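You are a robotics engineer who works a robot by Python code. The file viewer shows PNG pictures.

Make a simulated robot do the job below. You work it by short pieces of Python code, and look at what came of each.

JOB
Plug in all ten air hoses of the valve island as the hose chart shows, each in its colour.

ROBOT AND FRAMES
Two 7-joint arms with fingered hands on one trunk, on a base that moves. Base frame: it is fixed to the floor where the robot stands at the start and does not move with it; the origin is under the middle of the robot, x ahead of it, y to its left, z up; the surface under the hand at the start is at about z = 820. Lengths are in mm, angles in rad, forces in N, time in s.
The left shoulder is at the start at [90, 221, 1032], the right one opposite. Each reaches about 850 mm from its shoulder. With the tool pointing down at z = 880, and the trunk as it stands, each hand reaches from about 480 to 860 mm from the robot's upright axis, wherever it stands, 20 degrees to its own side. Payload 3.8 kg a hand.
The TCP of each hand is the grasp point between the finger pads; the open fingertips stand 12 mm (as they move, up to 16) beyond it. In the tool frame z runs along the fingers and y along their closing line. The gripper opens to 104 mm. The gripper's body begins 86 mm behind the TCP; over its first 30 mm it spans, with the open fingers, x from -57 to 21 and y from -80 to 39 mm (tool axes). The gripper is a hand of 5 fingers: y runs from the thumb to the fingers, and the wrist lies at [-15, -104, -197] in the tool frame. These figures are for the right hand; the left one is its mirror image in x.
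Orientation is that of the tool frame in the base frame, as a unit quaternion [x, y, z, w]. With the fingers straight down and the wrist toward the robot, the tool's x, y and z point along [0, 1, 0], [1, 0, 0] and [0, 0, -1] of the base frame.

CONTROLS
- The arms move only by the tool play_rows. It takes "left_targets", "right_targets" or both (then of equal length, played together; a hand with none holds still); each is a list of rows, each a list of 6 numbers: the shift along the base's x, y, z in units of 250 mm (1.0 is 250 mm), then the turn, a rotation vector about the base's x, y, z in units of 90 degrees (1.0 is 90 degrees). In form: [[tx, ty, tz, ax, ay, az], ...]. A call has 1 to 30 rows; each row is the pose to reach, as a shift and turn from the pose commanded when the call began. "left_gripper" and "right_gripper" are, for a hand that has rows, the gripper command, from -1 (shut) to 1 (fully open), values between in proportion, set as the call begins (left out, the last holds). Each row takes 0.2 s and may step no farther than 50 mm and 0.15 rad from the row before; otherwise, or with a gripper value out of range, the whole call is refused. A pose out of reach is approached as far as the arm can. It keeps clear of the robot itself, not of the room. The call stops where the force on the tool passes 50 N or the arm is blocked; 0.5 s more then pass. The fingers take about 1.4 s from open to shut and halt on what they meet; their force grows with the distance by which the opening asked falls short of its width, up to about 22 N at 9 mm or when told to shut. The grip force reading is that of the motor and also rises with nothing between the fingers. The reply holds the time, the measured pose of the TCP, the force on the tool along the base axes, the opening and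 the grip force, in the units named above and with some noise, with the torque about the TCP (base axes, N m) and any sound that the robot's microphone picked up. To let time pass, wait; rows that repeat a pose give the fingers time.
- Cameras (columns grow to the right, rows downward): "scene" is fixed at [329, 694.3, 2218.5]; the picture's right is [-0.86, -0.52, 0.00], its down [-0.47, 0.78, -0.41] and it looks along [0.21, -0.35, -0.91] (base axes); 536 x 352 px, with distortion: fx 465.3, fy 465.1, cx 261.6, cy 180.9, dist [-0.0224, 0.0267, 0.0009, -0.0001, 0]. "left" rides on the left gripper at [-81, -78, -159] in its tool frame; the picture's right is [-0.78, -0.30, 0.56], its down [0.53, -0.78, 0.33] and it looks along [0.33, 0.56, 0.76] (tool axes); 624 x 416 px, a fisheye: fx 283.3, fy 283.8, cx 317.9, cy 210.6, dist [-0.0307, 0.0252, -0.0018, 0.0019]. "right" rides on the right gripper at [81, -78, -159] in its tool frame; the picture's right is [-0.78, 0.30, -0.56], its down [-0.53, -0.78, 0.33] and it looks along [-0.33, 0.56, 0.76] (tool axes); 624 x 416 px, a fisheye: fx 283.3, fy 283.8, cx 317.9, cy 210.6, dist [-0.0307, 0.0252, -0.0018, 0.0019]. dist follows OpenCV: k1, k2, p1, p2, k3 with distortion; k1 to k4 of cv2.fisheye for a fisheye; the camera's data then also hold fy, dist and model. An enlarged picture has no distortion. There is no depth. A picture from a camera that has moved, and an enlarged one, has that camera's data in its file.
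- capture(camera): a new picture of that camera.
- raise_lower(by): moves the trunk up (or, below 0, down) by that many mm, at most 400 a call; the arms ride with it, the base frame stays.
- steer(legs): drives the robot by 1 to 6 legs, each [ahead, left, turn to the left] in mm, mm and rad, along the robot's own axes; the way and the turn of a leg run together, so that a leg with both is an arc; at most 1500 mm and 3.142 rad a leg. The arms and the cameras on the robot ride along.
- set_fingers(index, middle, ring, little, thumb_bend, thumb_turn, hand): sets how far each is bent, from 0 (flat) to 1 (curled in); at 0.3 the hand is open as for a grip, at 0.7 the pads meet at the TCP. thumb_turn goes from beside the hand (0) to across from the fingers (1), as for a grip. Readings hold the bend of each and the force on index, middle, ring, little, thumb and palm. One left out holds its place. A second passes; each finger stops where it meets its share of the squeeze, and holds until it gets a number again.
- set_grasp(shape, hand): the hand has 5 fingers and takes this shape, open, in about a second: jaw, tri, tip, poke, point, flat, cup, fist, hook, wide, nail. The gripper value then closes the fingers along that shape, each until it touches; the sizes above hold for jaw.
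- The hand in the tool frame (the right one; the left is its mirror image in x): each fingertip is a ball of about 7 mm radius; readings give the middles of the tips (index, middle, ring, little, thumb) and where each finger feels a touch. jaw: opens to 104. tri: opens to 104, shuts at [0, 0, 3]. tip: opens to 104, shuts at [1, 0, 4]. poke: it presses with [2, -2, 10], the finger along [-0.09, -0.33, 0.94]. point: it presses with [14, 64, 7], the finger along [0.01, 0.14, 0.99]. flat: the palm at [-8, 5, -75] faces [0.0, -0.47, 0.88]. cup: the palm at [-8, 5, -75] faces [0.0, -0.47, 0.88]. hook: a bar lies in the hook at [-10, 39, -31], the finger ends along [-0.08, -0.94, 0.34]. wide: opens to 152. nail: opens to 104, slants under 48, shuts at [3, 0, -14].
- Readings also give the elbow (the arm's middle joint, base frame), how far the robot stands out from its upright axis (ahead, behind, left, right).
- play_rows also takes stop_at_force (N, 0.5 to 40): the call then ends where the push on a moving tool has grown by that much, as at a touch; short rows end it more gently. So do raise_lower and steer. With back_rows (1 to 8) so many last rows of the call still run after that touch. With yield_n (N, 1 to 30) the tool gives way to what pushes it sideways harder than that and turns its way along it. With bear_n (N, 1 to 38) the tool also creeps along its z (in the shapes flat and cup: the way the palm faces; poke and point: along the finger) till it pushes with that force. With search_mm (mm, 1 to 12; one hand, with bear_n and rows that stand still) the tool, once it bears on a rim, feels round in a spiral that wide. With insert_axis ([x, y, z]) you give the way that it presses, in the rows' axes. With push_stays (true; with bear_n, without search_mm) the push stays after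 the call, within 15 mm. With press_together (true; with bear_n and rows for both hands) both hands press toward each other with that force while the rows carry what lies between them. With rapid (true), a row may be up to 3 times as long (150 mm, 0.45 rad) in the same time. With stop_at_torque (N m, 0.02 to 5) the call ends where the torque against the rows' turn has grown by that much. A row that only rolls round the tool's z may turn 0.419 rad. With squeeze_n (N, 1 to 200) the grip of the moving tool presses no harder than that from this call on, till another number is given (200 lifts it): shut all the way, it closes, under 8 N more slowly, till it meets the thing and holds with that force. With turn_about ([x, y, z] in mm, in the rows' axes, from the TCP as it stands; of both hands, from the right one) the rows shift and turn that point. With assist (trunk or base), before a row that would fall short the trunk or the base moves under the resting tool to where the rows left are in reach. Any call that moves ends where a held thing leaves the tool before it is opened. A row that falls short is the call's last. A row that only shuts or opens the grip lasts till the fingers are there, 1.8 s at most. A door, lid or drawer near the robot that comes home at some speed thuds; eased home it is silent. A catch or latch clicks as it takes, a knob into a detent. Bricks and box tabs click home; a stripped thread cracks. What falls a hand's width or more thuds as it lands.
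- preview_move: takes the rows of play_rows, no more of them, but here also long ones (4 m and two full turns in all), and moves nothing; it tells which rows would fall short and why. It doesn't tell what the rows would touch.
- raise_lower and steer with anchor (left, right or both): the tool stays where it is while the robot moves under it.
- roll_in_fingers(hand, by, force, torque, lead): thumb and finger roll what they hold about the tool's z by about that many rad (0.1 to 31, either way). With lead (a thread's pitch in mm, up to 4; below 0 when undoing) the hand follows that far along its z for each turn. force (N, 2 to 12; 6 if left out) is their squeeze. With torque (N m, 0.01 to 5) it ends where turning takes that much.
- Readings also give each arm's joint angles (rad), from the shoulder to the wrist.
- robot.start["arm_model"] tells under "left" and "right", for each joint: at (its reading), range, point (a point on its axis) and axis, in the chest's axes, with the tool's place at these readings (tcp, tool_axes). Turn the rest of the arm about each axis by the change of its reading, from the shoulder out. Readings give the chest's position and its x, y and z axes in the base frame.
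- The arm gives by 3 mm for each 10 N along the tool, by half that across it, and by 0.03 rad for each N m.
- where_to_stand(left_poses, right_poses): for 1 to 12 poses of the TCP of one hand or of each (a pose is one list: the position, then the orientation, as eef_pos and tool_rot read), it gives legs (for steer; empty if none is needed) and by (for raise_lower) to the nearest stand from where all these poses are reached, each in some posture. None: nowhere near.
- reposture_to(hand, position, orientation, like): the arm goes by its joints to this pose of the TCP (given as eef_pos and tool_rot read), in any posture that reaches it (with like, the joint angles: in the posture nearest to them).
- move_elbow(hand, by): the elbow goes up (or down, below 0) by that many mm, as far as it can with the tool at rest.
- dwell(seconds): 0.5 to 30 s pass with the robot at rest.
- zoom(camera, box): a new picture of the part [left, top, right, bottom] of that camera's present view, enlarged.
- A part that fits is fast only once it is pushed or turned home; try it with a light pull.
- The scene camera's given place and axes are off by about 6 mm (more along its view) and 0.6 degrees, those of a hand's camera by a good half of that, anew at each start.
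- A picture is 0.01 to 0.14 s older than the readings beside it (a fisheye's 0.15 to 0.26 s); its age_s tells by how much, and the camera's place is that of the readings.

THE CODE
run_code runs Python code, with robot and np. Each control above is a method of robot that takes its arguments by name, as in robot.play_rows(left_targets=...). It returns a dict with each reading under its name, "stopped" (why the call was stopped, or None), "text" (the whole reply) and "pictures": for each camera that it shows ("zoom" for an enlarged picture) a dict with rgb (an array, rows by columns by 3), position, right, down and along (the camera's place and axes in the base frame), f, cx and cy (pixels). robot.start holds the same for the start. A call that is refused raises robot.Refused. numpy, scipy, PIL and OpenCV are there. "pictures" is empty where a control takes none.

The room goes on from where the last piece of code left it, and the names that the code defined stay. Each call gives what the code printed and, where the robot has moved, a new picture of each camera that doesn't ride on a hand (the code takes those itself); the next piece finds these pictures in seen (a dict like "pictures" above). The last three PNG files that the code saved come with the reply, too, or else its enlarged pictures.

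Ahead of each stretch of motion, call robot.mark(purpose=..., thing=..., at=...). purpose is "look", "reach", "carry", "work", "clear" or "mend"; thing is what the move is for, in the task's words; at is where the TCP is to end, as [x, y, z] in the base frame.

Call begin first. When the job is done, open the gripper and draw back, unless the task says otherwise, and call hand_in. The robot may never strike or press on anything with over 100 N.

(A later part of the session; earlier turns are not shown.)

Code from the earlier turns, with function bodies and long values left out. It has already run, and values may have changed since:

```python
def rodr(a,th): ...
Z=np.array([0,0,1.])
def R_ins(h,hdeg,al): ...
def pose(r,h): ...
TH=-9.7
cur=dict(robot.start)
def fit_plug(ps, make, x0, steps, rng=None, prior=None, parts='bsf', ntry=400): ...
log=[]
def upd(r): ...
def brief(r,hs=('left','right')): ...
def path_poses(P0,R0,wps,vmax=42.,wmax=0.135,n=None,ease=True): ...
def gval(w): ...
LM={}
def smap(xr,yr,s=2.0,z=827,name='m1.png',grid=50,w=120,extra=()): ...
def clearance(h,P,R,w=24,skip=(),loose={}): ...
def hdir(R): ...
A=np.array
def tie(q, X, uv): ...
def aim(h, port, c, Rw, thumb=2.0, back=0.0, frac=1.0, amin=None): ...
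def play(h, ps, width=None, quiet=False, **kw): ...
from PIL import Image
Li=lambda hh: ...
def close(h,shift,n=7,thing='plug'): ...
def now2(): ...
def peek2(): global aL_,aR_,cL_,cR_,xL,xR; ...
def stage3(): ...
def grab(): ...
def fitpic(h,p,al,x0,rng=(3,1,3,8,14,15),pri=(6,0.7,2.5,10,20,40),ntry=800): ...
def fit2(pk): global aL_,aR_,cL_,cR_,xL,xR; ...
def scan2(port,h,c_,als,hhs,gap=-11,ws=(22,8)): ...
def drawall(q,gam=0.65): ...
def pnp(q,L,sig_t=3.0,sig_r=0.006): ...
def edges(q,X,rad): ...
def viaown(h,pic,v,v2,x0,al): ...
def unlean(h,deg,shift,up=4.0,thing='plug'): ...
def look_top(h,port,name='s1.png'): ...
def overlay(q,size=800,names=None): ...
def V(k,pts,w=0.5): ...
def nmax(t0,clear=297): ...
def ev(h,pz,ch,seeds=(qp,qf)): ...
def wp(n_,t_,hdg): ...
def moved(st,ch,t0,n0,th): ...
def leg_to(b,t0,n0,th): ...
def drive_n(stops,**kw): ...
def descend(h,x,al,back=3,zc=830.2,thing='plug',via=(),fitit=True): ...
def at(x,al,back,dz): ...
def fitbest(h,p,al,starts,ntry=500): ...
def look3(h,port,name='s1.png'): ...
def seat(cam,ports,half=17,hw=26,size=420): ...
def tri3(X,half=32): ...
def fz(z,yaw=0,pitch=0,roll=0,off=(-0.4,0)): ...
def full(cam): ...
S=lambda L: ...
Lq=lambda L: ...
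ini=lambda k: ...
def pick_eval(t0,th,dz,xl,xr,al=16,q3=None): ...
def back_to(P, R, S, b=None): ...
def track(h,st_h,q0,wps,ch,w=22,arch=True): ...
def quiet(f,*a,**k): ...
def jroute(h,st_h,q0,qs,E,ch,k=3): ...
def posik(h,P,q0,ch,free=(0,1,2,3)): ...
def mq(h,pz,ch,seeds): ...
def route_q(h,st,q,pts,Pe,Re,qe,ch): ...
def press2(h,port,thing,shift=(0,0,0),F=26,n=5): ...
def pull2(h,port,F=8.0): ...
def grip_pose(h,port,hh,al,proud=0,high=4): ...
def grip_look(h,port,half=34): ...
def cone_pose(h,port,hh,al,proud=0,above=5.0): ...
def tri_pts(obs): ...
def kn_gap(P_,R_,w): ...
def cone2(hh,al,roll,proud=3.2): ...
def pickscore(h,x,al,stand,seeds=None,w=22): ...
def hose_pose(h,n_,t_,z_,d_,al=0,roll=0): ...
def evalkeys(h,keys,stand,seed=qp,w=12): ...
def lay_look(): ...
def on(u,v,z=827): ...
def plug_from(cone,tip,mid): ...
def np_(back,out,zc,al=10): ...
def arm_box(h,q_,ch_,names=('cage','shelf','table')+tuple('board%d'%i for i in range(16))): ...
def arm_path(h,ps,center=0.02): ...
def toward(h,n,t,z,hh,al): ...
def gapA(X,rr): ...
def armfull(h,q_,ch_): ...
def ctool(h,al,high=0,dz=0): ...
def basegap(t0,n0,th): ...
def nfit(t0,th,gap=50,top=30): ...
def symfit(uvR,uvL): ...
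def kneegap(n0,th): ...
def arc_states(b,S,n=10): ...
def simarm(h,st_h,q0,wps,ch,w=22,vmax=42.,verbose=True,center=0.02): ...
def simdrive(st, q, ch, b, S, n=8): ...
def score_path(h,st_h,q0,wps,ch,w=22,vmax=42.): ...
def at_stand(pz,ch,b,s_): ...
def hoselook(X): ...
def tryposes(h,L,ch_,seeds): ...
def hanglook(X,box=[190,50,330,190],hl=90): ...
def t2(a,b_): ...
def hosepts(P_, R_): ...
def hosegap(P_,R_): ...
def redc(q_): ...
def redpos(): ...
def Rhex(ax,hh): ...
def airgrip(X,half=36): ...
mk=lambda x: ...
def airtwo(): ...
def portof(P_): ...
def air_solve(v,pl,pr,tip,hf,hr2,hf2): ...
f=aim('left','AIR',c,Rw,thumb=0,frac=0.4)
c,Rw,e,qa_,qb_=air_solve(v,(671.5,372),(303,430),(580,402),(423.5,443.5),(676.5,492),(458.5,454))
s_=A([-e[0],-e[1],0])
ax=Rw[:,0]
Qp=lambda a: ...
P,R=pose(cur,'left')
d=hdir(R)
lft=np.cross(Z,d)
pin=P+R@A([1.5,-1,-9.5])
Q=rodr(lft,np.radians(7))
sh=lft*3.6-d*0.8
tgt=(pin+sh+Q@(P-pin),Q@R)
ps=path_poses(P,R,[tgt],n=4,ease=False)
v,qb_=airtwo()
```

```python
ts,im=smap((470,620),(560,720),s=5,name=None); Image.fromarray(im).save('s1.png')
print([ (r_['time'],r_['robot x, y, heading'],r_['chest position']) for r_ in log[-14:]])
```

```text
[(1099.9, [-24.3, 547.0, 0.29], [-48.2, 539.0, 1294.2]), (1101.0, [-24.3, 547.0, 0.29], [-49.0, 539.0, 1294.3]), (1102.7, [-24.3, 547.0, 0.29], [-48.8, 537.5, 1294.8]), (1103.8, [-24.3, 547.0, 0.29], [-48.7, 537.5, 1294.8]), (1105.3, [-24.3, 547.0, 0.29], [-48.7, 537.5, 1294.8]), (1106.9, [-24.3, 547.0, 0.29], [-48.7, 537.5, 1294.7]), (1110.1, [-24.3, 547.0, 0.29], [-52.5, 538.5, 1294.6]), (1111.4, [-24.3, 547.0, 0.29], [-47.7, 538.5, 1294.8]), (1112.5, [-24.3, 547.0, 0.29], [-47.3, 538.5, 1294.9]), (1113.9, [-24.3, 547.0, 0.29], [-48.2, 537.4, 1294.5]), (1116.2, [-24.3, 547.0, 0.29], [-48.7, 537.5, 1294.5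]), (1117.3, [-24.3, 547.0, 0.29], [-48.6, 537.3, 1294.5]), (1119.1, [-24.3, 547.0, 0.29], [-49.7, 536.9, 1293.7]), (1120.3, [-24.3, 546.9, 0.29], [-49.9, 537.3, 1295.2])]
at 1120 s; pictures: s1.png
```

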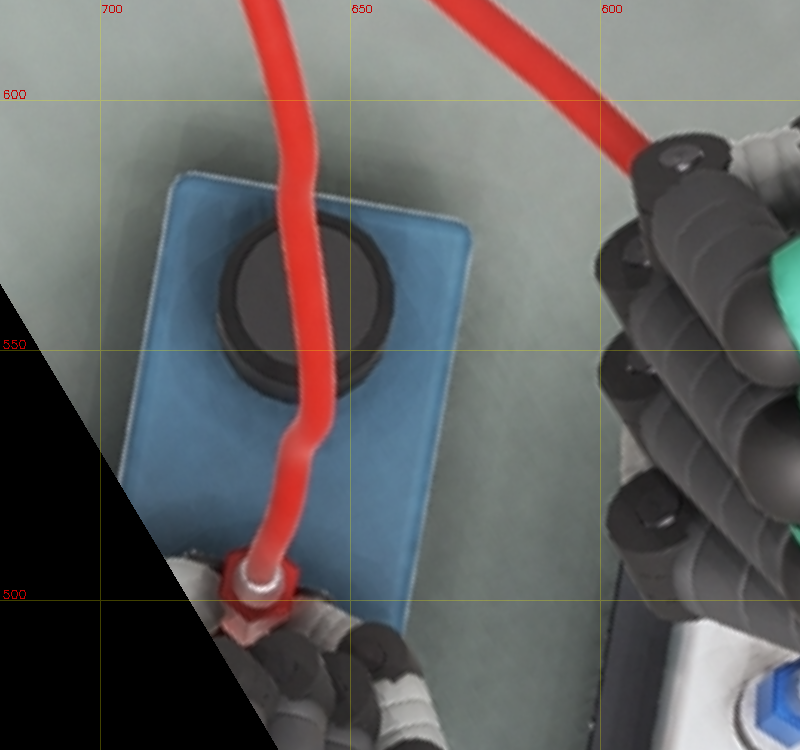

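```python
P,R=pose(cur,'left'); sh=-d*1.0-lft*0.8
robot.mark(purpose='work',thing='press red hose plug home in AIR',at=[float(v_) for v_ in P+[0,0,-8]])
r=upd(robot.play_rows(left_targets=[[sh[0]/250,sh[1]/250,0,0,0,0]]*11,bear_n=30,insert_axis=[0,0,-1])); brief(r,['left'])
v,qb_=airtwo(); print(cur['left_fingertips'])
```

```text
t 1122.7 stopped None
  left pos [501.0, 670.0, 881.2] F [0.0, 0.6, 29.2] w 7.0 ff [23.5, 0.1, 0.1, 0.0, 31.6, 0.1] q [0.69, 0.39, -1.15, 0.98, -0.37, 0.77, -0.25]
  > left_mean force: [-0.1, -1.91, 20.69]
  > left_touch: [[-0.8, 8.5, -7.3], -, -, -, [4.3, -6.5, -11.8]]
  > right_mean force: [-0.04, 0.18, -0.62]
  > left joints allow a turn about the tool's z of: [1.222, -2.443]
  > stops so far: 4
[[-2.4, 11.8, -12.3], [8.0, -1.7, -58.7], [26.4, -5.1, -63.8], [36.7, -6.0, -70.5], [5.9, -11.0, -18.2]]
at 1123 s; pictures: scene, s1.png
```

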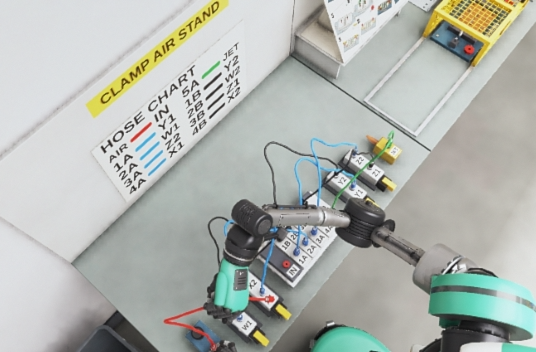

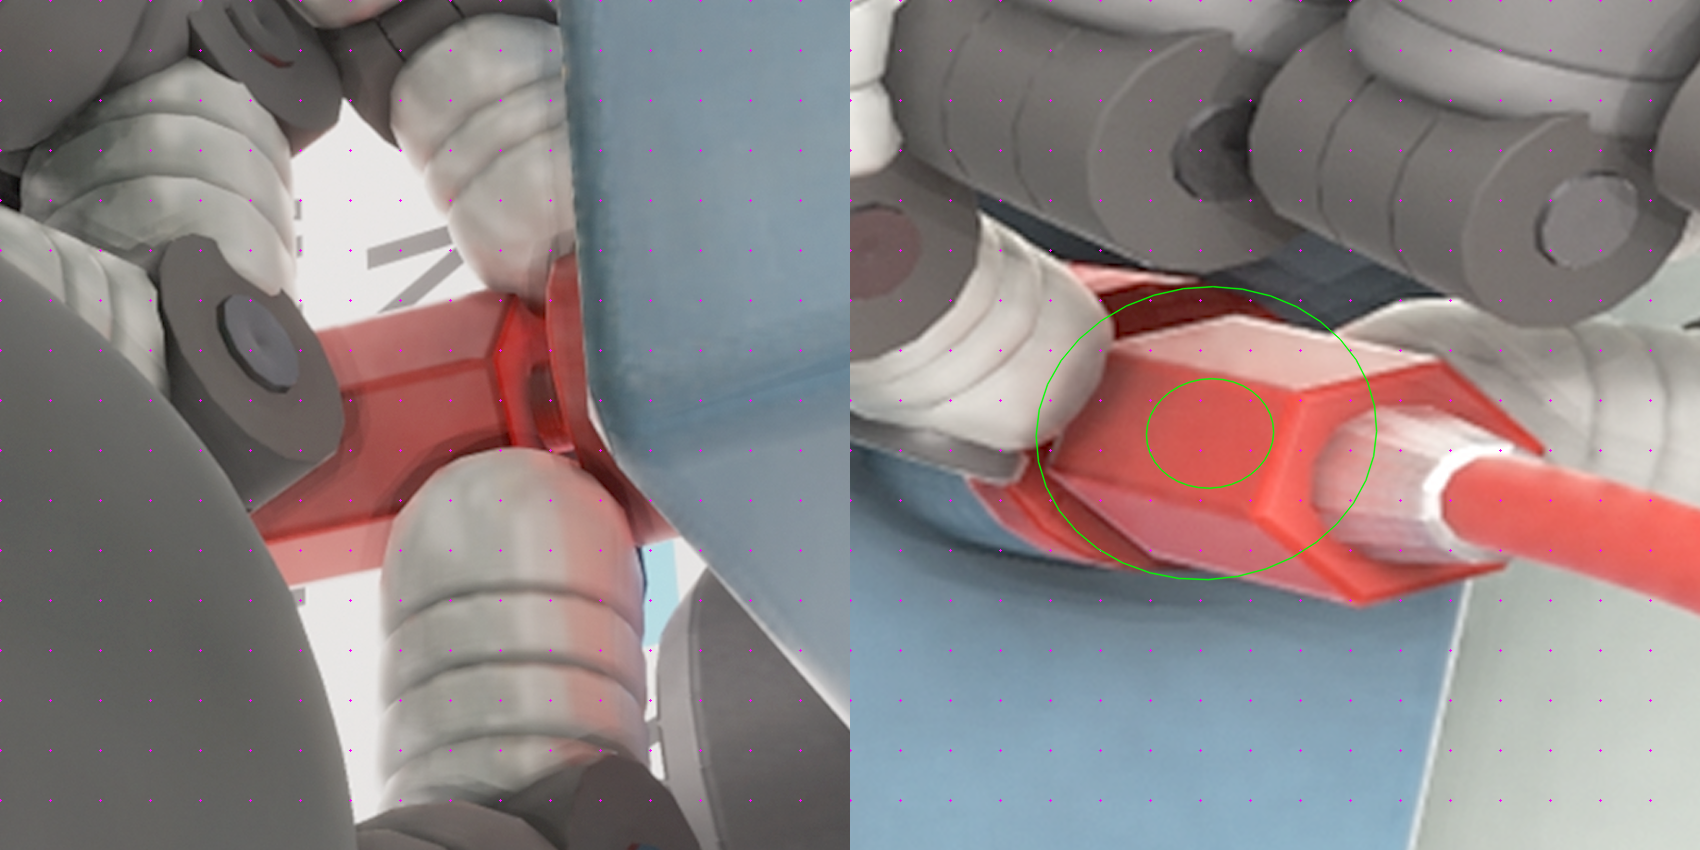

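```python
robot.mark(purpose='mend',thing='regrip the red hose plug standing in AIR',at=[float(v_) for v_ in A(cur['left_eef_pos'])+[0,0,20]])
r=upd(robot.play_rows(left_targets=[[0,0,z/250,0,0,0] for z in (6,12,16,17)])); brief(r,['left'])
r=upd(robot.play_rows(left_targets=[[0,0,z/250,0,0,0] for z in (0,0,1,2)],left_gripper=gval(24))); brief(r,['left'])
v,qb_=airtwo(); print(cur['left_fingertips'])
```

```text
t 1123.7 stopped None
  left pos [500.0, 670.7, 884.8] F [3.0, -3.8, 2.1] w 6.4 ff [19.9, 0.0, 0.1, 0.0, 24.1, 0.0] q [0.69, 0.42, -1.16, 1.04, -0.38, 0.73, -0.22]
  > left_touch: [[-4.5, 8.4, -6.1], -, -, -, [0.7, -7.0, -11.4]]
  > left joints allow a turn about the tool's z of: [1.222, -2.443]
  > stops so far: 4
t 1126.2 stopped None
  left pos [497.1, 672.9, 887.0] F [0.2, -0.2, -0.6] w 24.8 ff [0.0, 0.0, 0.0, 0.0, 0.1, 0.0] q [0.68, 0.43, -1.16, 1.06, -0.38, 0.73, -0.22]
  > left joints allow a turn about the tool's z of: [1.222, -2.443]
  > stops so far: 4
[[-2.2, 20.0, -13.9], [8.8, -2.7, -46.5], [25.0, -7.0, -54.8], [36.2, -8.7, -61.9], [-2.5, -20.6, -14.7]]
at 1126 s; pictures: scene, s1.png
```

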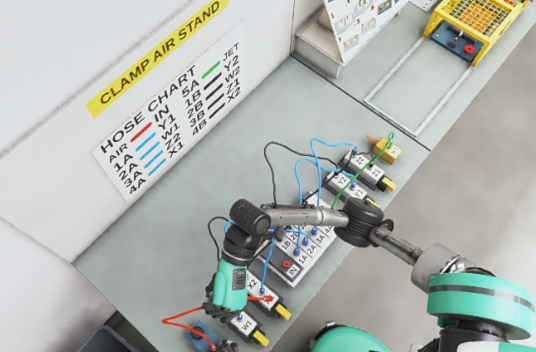

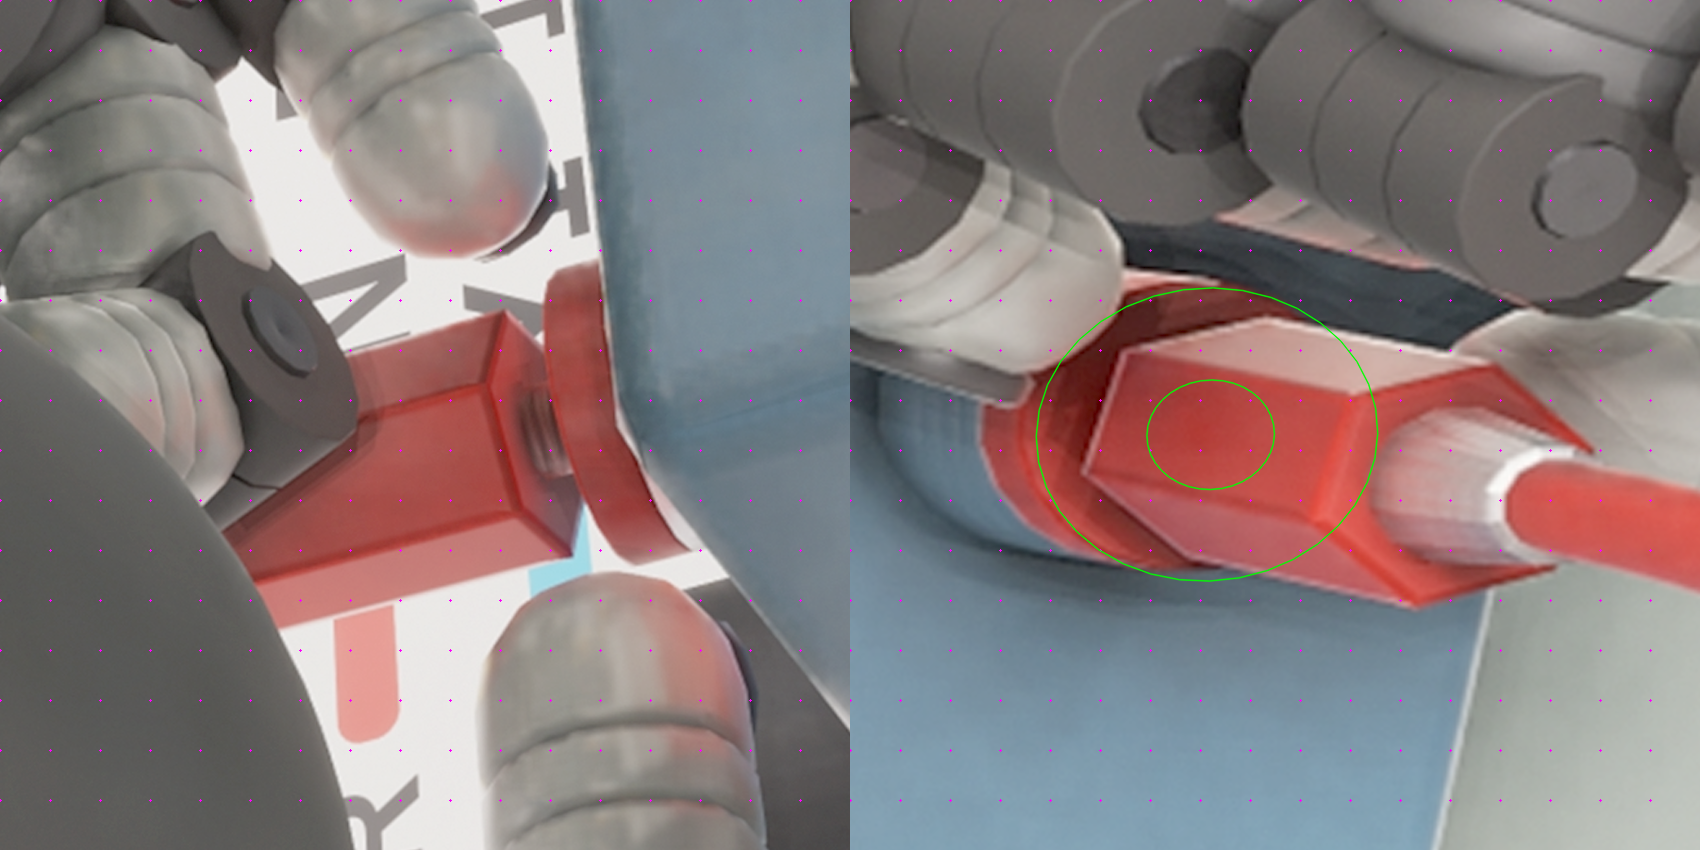

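```python
qa_,offL=tie(v[0],LM['AIR'],(590.5,422.5)); qb_,offR=tie(v[1],LM['AIR'],(340,425)); print(offL.round(1),offR.round(1))
R0=Rhex(-Z,-10); c0=LM['AIR']+[0,0,15.5]
x,s=fit_plug([qa_,qb_],mk,np.zeros(6),[.4,.4,.5,1,1,2],rng=(1.5,1.5,2.5,5,5,10),prior=lambda x:0.002*((x/A([1,1,3,4,4,15]))**2).sum(),ntry=1200)
c2_,R2_=mk(x); print(x.round(1),s)
hh_=-10+x[5]; Rg=R_ins('left',TH+hh_,16); Pg=c2_-offL-Rg@ctool('left',16,3.5,1.5); P,R=pose(cur,'left'); print(hh_,(Pg-P).round(1),Pg.round(1))
ps=path_poses(P,R,[(P+[0,0,7]-hdir(R)*1.0,R),(Pg,Rg)],vmax=5,wmax=0.06)
r=play('left',ps+[ps[-1]],stop_at_force=4)
v,qb_=airtwo(); print(cur['left_fingertips'])
```

```text
[-1.5 -2.2 -1.3] [-1.  -1.5 -0.9]
[ 0.7 -1.2  0.6  5.   1.3  5.7] 0.25203143386500154
-4.301252488754133 [ 6.6 -4.9 16.3] [503.7 668.  903.3]
t 1128.0 stopped None
  left pos [504.2, 667.9, 902.5] F [0.5, -0.8, 0.3] w 24.8 ff [0.1, 0.0, 0.0, 0.0, 0.0, 0.1] q [0.74, 0.51, -1.24, 1.26, -0.48, 0.45, -0.15]
  > left joints allow a turn about the tool's z of: [1.047, -2.269]
  > stops so far: 4
[[-2.2, 20.0, -13.9], [8.8, -2.7, -46.5], [25.0, -7.0, -54.8], [36.2, -8.7, -61.9], [-2.5, -20.6, -14.7]]
at 1128 s; pictures: scene, s1.png
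```

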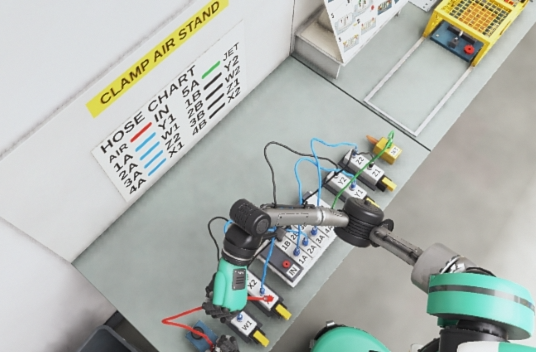

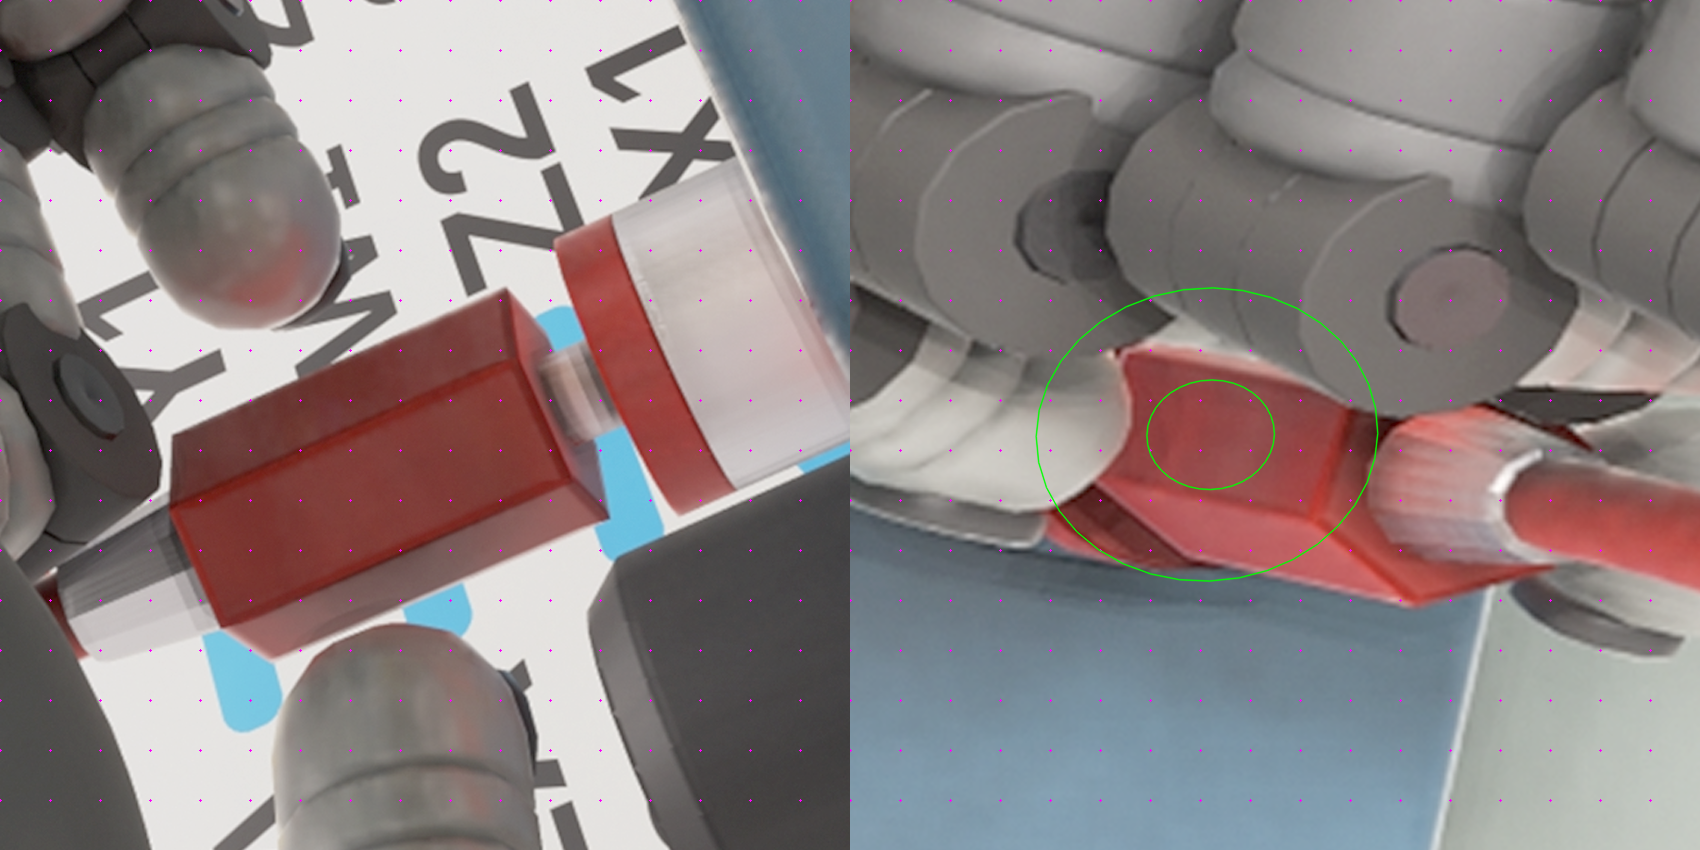

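```python
r=close('left',[0,0,0],n=6); print(cur['left_touch'],cur['left_fingertips'])
P,R=pose(cur,'left'); robot.mark(purpose='work',thing='press red hose plug home in AIR',at=[float(v_) for v_ in P+[0,0,-6]])
if min(cur['left_finger forces'][0],cur['left_finger forces'][4])>10:
    r=upd(robot.play_rows(left_targets=[[0,0,0,0,0,0]]*8,bear_n=27,insert_axis=[0,0,-1])); brief(r,['left'])
v,qb_=airtwo(); print(cur['left_fingertips'])
```

```text
close: t 1130.6 w 7.6 motor 17.6 [11.9, 0.0, 0.0, 0.1, 14.4, 0.0] F [0.4, 2.2, 1.0] [504.5, 667.3, 902.9] None
[[-4.0, 5.5, -14.9], None, None, None, [-3.1, -9.0, -16.5]] [[-4.2, 9.9, -14.0], [8.4, -2.5, -59.1], [25.0, -4.5, -64.6], [36.1, -6.0, -69.5], [-1.4, -13.7, -15.6]]
t 1133.1 stopped None
  left pos [508.0, 665.2, 893.2] F [7.1, -0.7, 25.0] w 2.8 ff [17.3, 6.9, 0.1, 0.0, 19.0, 0.1] q [0.73, 0.47, -1.23, 1.2, -0.48, 0.49, -0.17]
  > left_mean force: [5.04, 0.76, 18.43]
  > left_touch: [[-3.9, 3.6, -15.6], [8.5, -0.7, -32.0], -, -, [-0.3, -7.0, -17.7]]
  > right_mean force: [-0.13, 0.01, -0.57]
  > left joints allow a turn about the tool's z of: [1.047, -2.269]
  > stops so far: 4
[[-4.4, 5.8, -13.7], [8.4, -2.5, -59.1], [25.0, -4.5, -64.6], [36.1, -6.0, -69.5], [0.2, -11.8, -16.0]]
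at 1133 s; pictures: scene, s1.png
```

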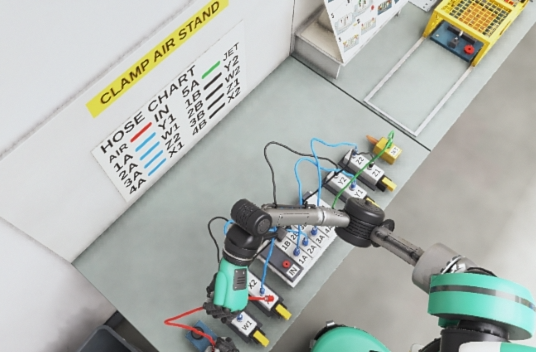

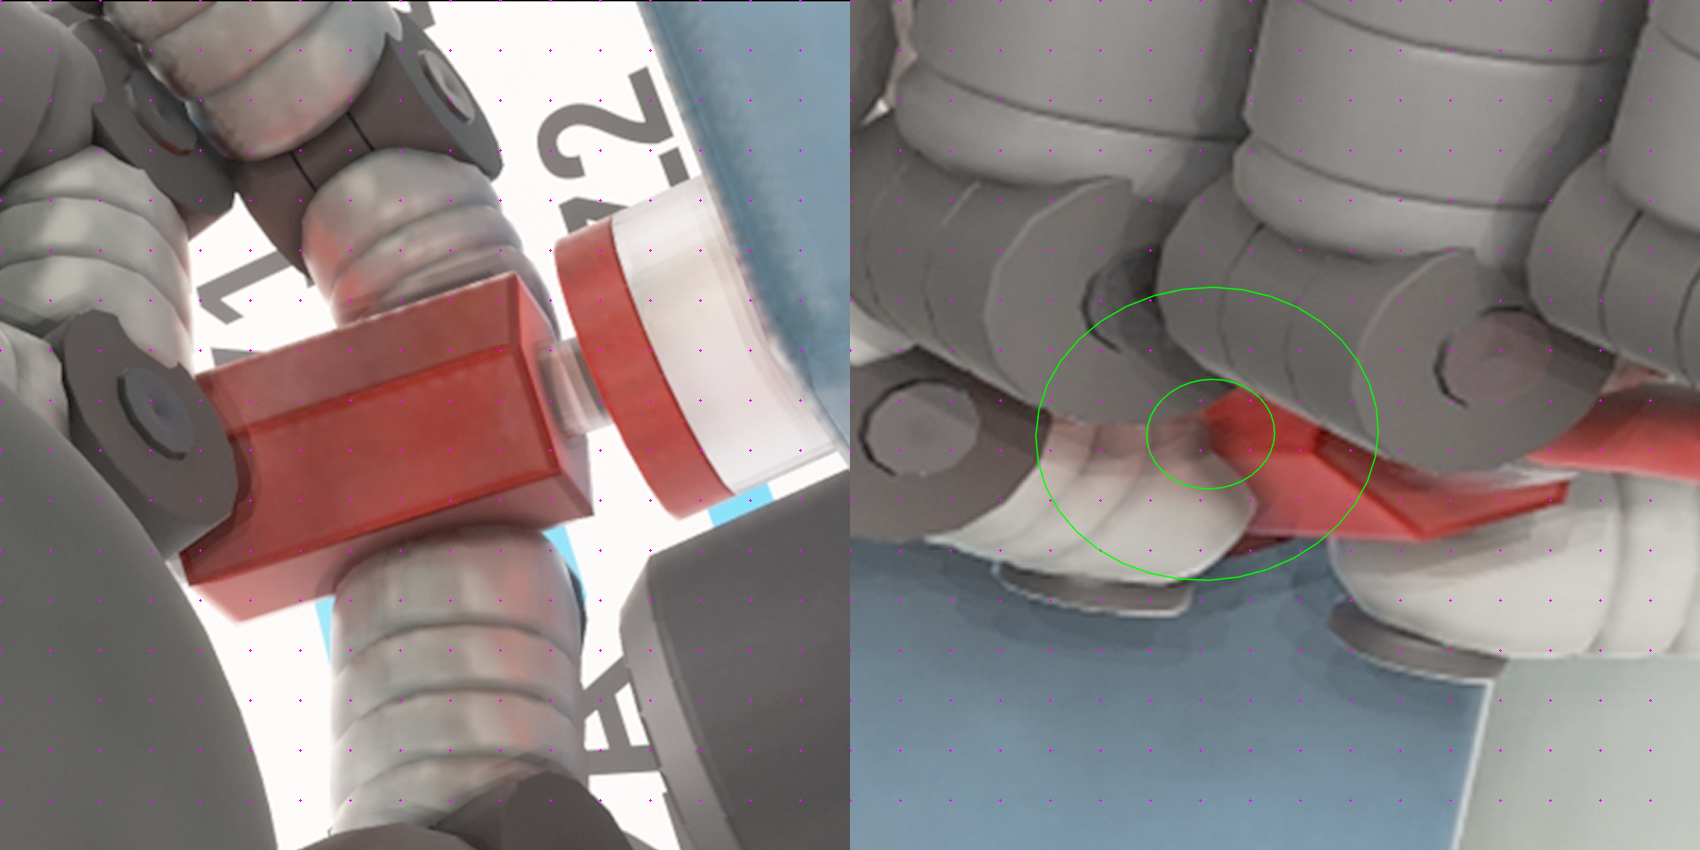

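```python
robot.mark(purpose='mend',thing='regrip the red hose plug standing in AIR',at=[500.,669.,903.])
r=upd(robot.play_rows(left_targets=[[-x_/250,0,z/250,0,0,0] for x_,z in ((0,6),(0.5,11),(1,14),(1,15))])); brief(r,['left'])
r=upd(robot.play_rows(left_targets=[[0,0,z/250,0,0,0] for z in (0,0,1,2)],left_gripper=gval(23))); brief(r,['left'])
P,R=pose(cur,'left'); tgt=(Pg-hdir(Rg)*4.5+[0,0.8,0],Rg); print((tgt[0]-P).round(1))
ps=path_poses(P,R,[tgt],vmax=3,wmax=0.06,ease=False); r=play('left',ps+[ps[-1]],stop_at_force=4)
v,qb_=airtwo(); print(cur['left_fingertips'])
```

```text
t 1134.0 stopped None
  left pos [508.4, 667.5, 897.1] F [6.7, -0.8, 2.1] w 1.5 ff [18.3, 0.0, 0.0, 0.0, 18.6, 0.0] q [0.74, 0.49, -1.24, 1.23, -0.48, 0.47, -0.16]
  > left_touch: [[-4.7, 2.6, -15.6], -, -, -, [-1.4, -6.4, -17.8]]
  > left joints allow a turn about the tool's z of: [1.047, -2.269]
  > stops so far: 4
t 1137.3 stopped None
  left pos [503.5, 667.5, 896.3] F [-2.7, -0.5, 1.3] w 23.4 ff [0.0, 2.5, 0.1, 0.1, 0.0, 0.0] q [0.73, 0.5, -1.24, 1.25, -0.48, 0.46, -0.16]
  > left_touch: [-, [8.1, 4.8, -22.1], -, -, -]
  > left joints allow a turn about the tool's z of: [1.047, -2.269]
  > stops so far: 4
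[-4.1  2.4  7. ]
t 1138.4 stopped None
  left pos [499.4, 670.9, 905.2] F [-0.7, 0.9, 0.2] w 22.9 ff [0.1, 0.1, 0.0, 0.0, 0.0, 0.1] q [0.74, 0.53, -1.25, 1.3, -0.48, 0.44, -0.14]
  > left joints allow a turn about the tool's z of: [1.047, -2.269]
  > stops so far: 4
[[-1.5, 18.5, -14.3], [8.8, -4.2, -46.9], [25.1, -8.0, -54.4], [36.8, -7.5, -61.6], [-2.6, -18.7, -14.4]]
at 1138 s; pictures: scene, s1.png
```

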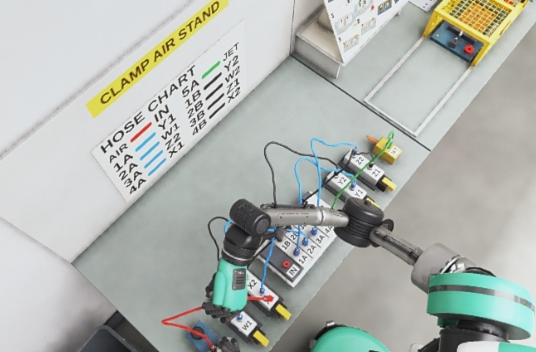

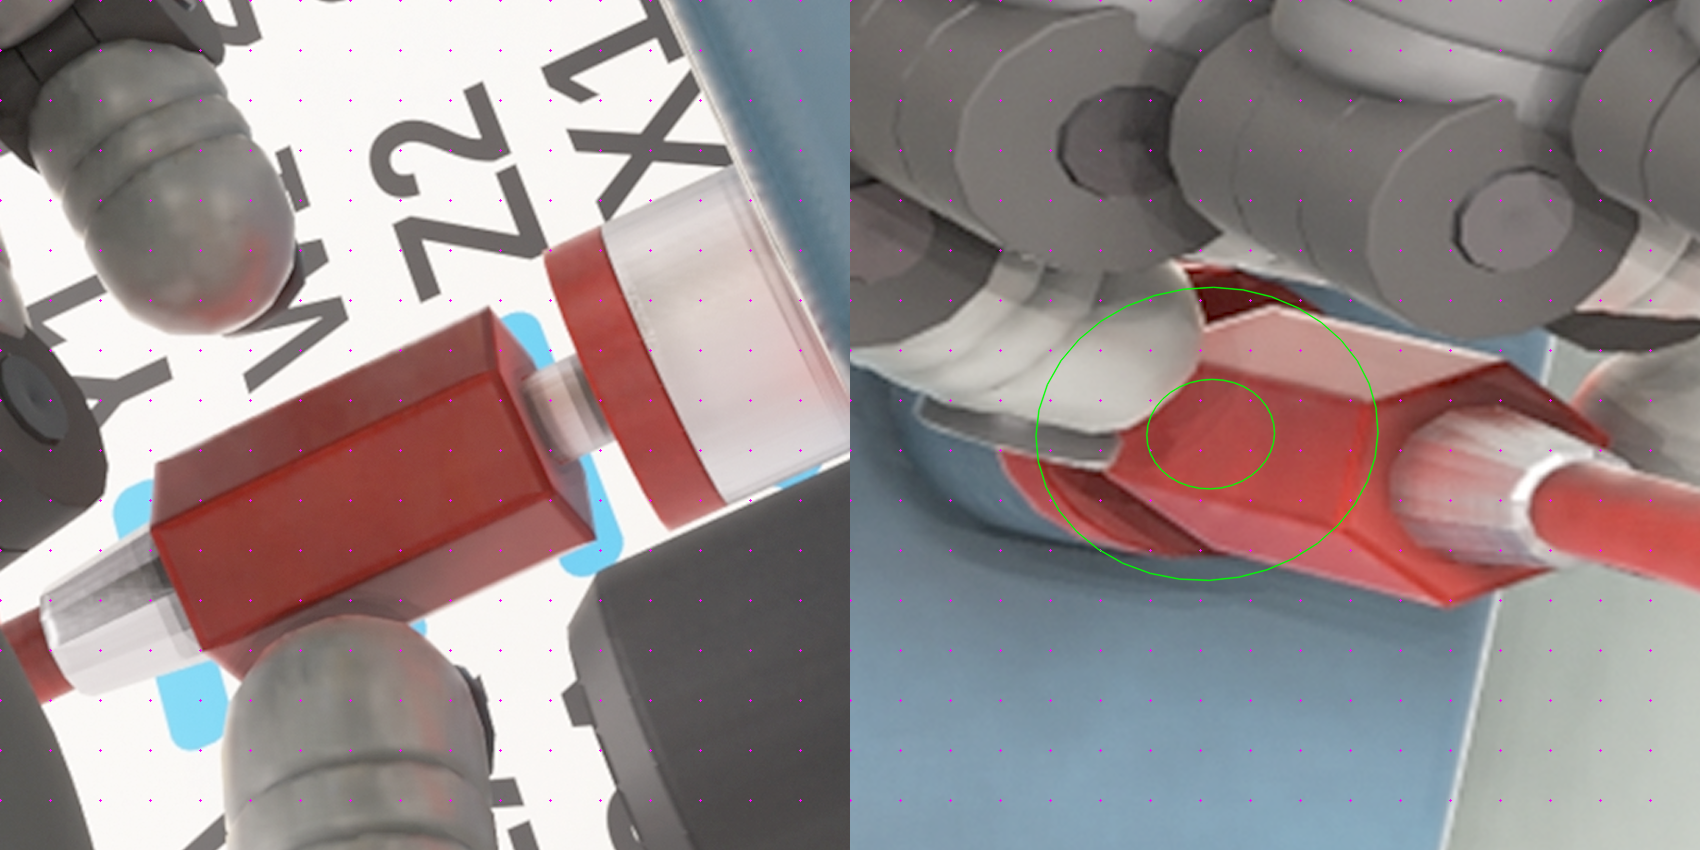

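```python
dg=hdir(Rg); r=close('left',-dg*1.0+A([0,0,-0.5]),n=6); print(cur['left_touch'],cur['left_fingertips'])
v,qb_=airtwo()
```

```text
close: t 1140.1 w 7.0 motor 21.8 [18.4, 0.0, 0.0, 0.0, 20.8, 0.1] F [1.5, 1.9, 1.5] [498.9, 670.8, 904.1] None
[[-1.5, 4.8, -8.6], None, None, None, [-5.3, -9.0, -9.3]] [[-2.9, 10.0, -13.5], [8.3, -4.3, -53.8], [24.5, -7.5, -61.3], [36.0, -7.4, -67.4], [-3.0, -13.8, -14.8]]
at 1140 s; pictures: scene, s1.png
```

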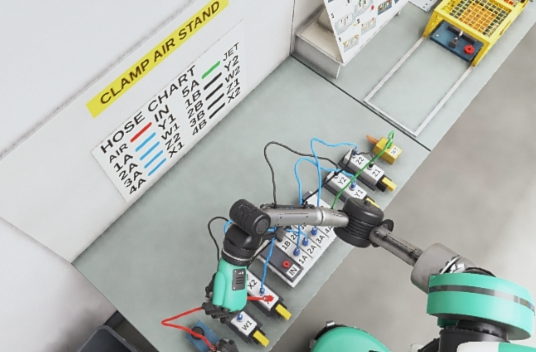

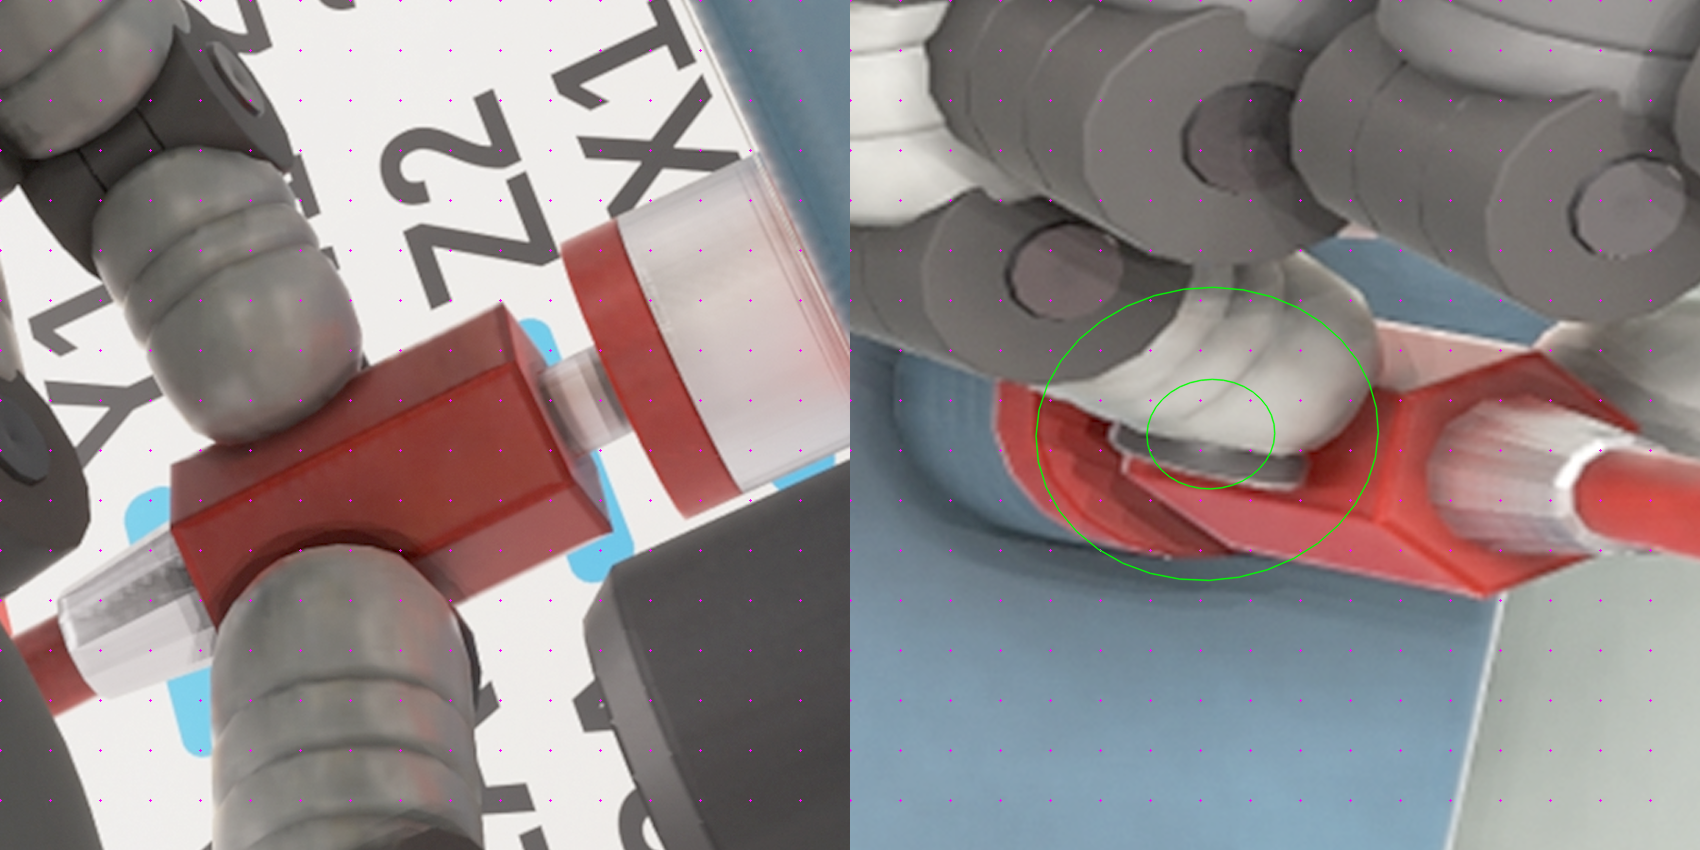

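```python
P,R=pose(cur,'left'); sh=-dg*0.8; robot.mark(purpose='work',thing='press red hose plug home in AIR',at=[float(v_) for v_ in P+[0,0,-6]])
r=upd(robot.play_rows(left_targets=[[sh[0]/250,sh[1]/250,0,0,0,0]]*7,bear_n=26,insert_axis=[0,0,-1])); brief(r,['left'])
v,qb_=airtwo(); print(cur['left_fingertips'])
```

```text
t 1141.7 stopped None
  left pos [497.6, 669.7, 893.8] F [-1.3, 5.2, 21.7] w 7.0 ff [22.8, 0.0, 0.0, 0.0, 29.2, 0.1] q [0.71, 0.5, -1.22, 1.24, -0.48, 0.48, -0.18]
  > left_mean force: [0.59, 3.32, 16.1]
  > left_touch: [[0.3, 5.9, -8.9], -, -, -, [1.3, -8.1, -11.5]]
  > right_mean force: [-0.07, -0.14, -0.21]
  > left joints allow a turn about the tool's z of: [1.047, -2.269]
  > heard: snap
  > stops so far: 4
[[-3.5, 10.7, -11.4], [8.6, -2.2, -58.7], [25.1, -4.1, -66.5], [37.1, -4.2, -71.4], [1.9, -12.8, -15.9]]
at 1142 s; pictures: scene, s1.png
```

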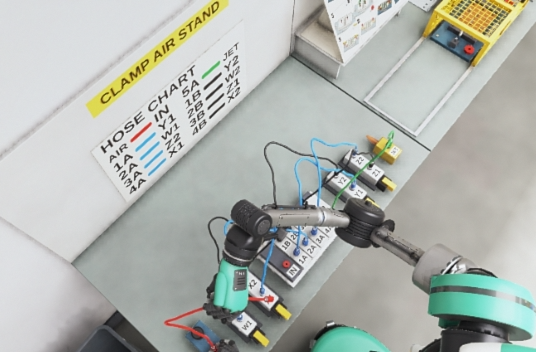

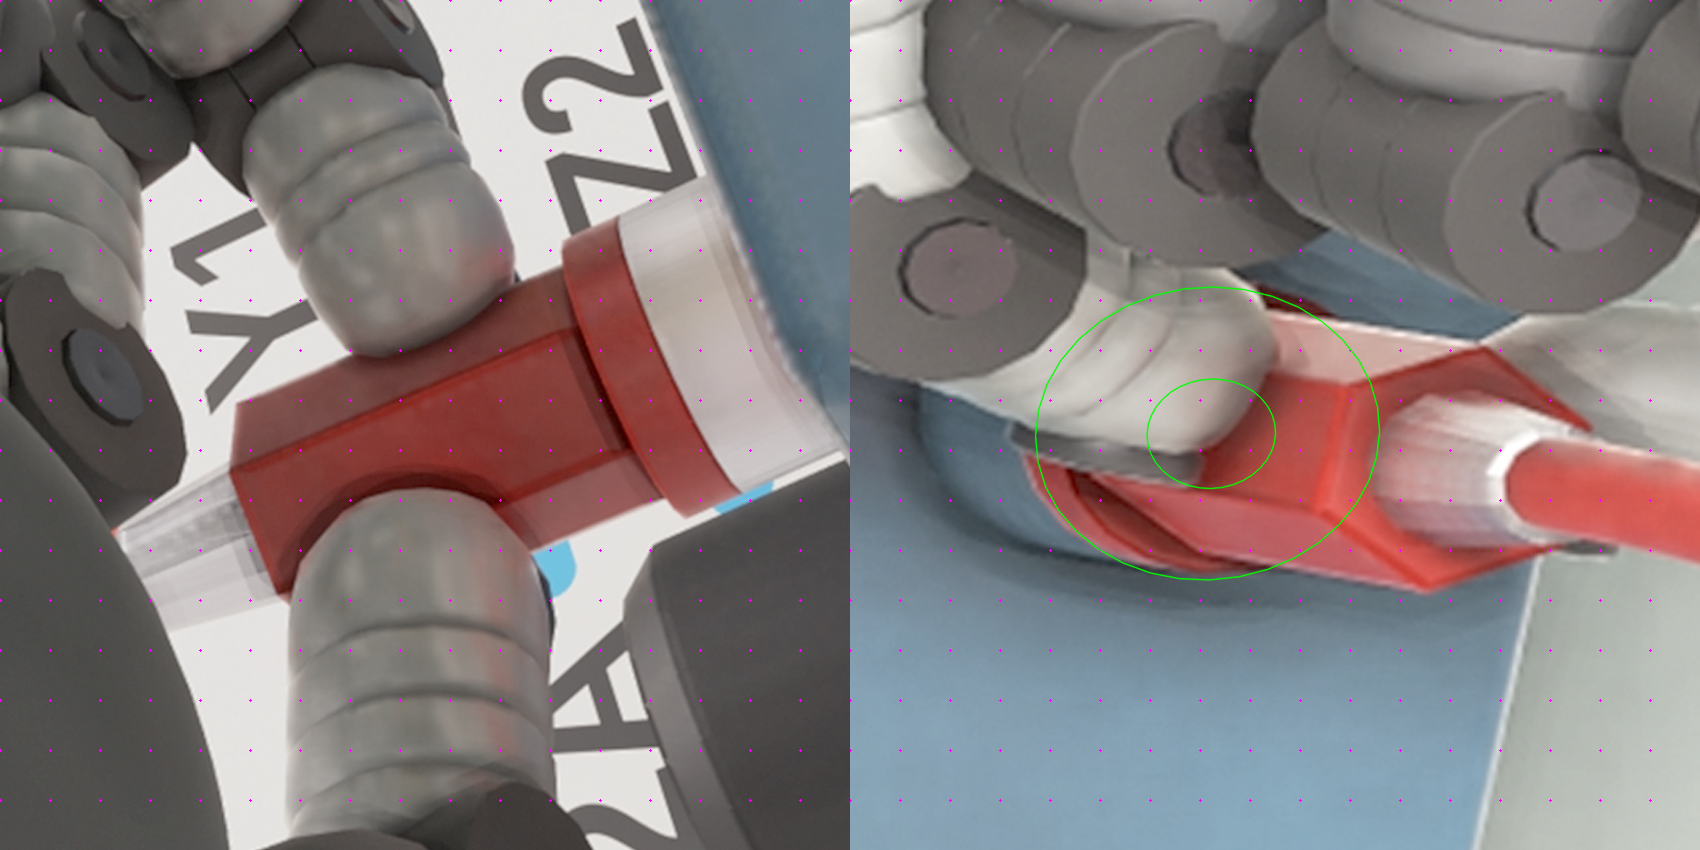

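```python
robot.mark(purpose='work',thing='light pull on the plug in AIR',at=[float(v_) for v_ in A(cur['left_eef_pos'])+[0,0,6]])
r=upd(robot.play_rows(left_targets=[[0,0,z/250,0,0,0] for z in (6,11,15,17,18,18,18,18)])); brief(r,['left'])
v,qb_=airtwo(); print(cur['left_fingertips'])
```

```text
t 1143.6 stopped None
  left pos [499.5, 670.8, 896.9] F [2.8, 2.0, 0.1] w 6.1 ff [20.8, 0.0, 0.0, 0.0, 24.4, 0.0] q [0.72, 0.52, -1.24, 1.28, -0.48, 0.46, -0.16]
  > left_mean force: [2.52, 1.43, -0.13]
  > left_touch: [[-2.3, 4.9, -8.4], -, -, -, [-2.8, -9.5, -10.5]]
  > right_mean force: [-0.08, -0.24, -0.62]
  > left joints allow a turn about the tool's z of: [1.047, -2.269]
  > stops so far: 4
[[-3.3, 10.1, -12.8], [8.6, -2.2, -58.7], [25.1, -4.1, -66.5], [37.1, -4.2, -71.4], [-0.6, -14.0, -14.9]]
at 1144 s; pictures: scene, s1.png
```

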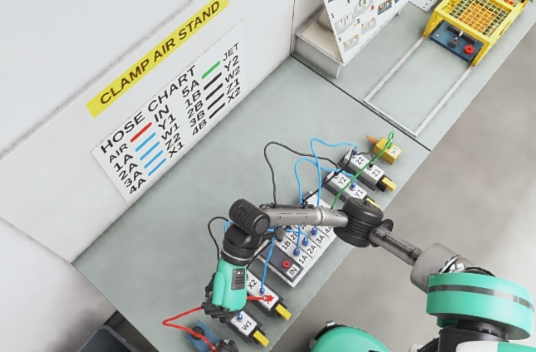

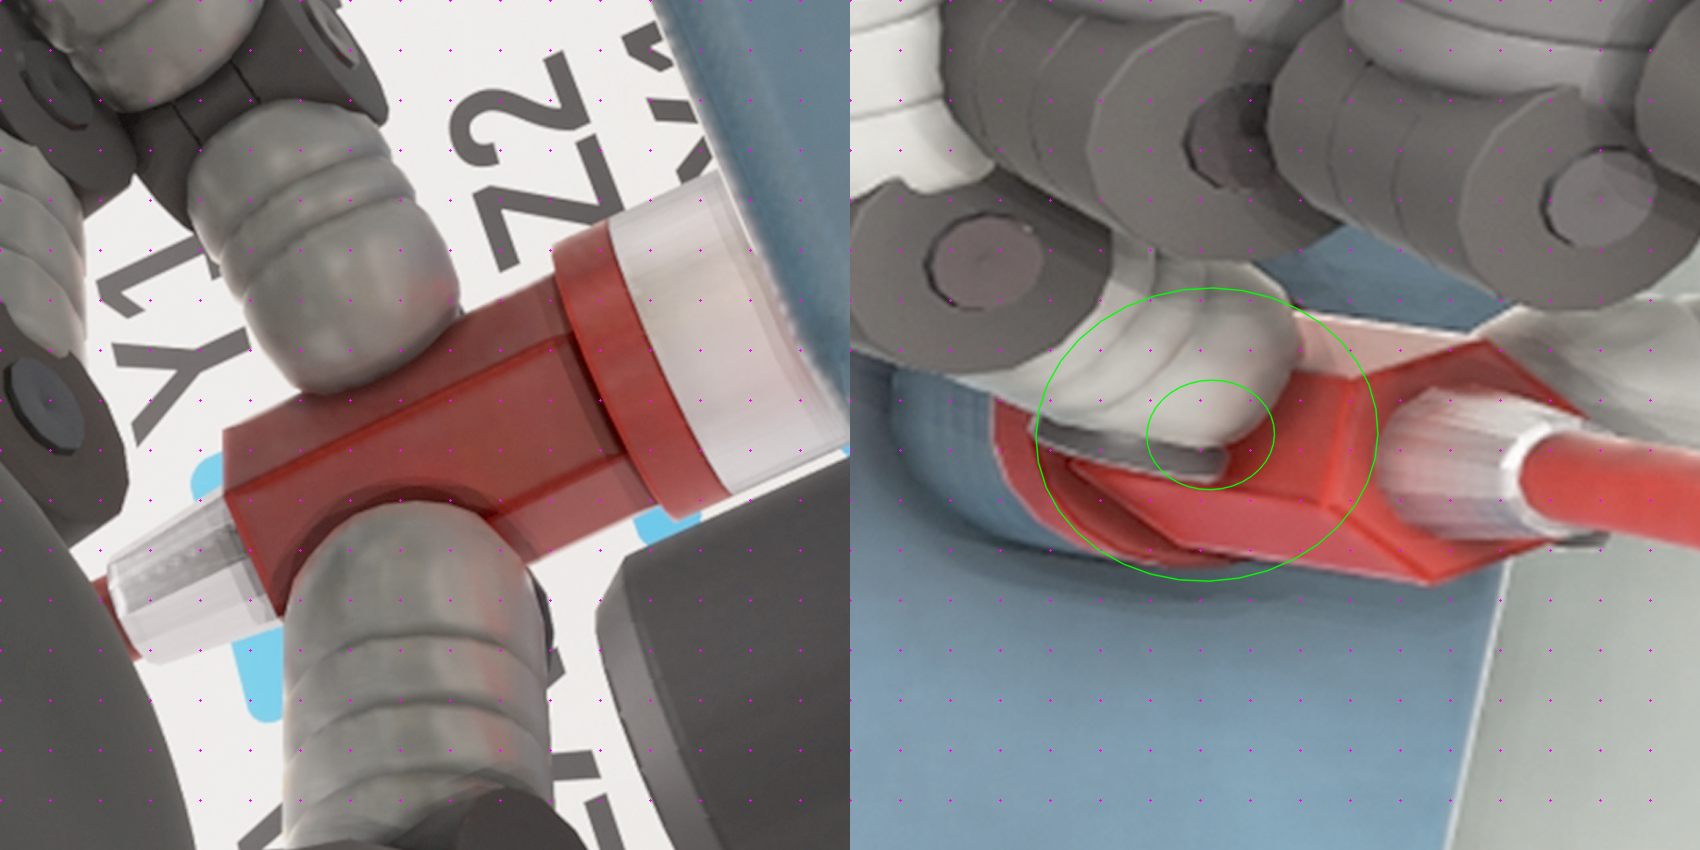

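```python
r=upd(robot.play_rows(left_targets=[[0,0,z/250,0,0,0] for z in (1.5,2.8,3.5,3.5,3.5,3.5)])); brief(r,['left'])
v,qb_=airtwo(); print(cur['left_fingertips'])
```

```text
t 1144.9 stopped None
  left pos [498.7, 670.5, 897.7] F [3.0, -0.1, -3.0] w 5.8 ff [20.8, 0.1, 0.0, 0.0, 22.5, 0.0] q [0.72, 0.53, -1.24, 1.28, -0.49, 0.45, -0.15]
  > left_mean force: [3.12, 0.74, -2.56]
  > left_touch: [[-1.3, 5.1, -8.3], -, -, -, [-4.3, -8.6, -10.2]]
  > right_mean force: [-0.22, 0.25, -0.53]
  > left joints allow a turn about the tool's z of: [1.047, -2.269]
  > stops so far: 4
[[-3.3, 10.1, -12.8], [8.6, -2.2, -58.7], [25.1, -4.1, -66.5], [37.1, -4.2, -71.4], [-2.1, -13.3, -14.7]]
at 1145 s; pictures: scene, s1.png
```

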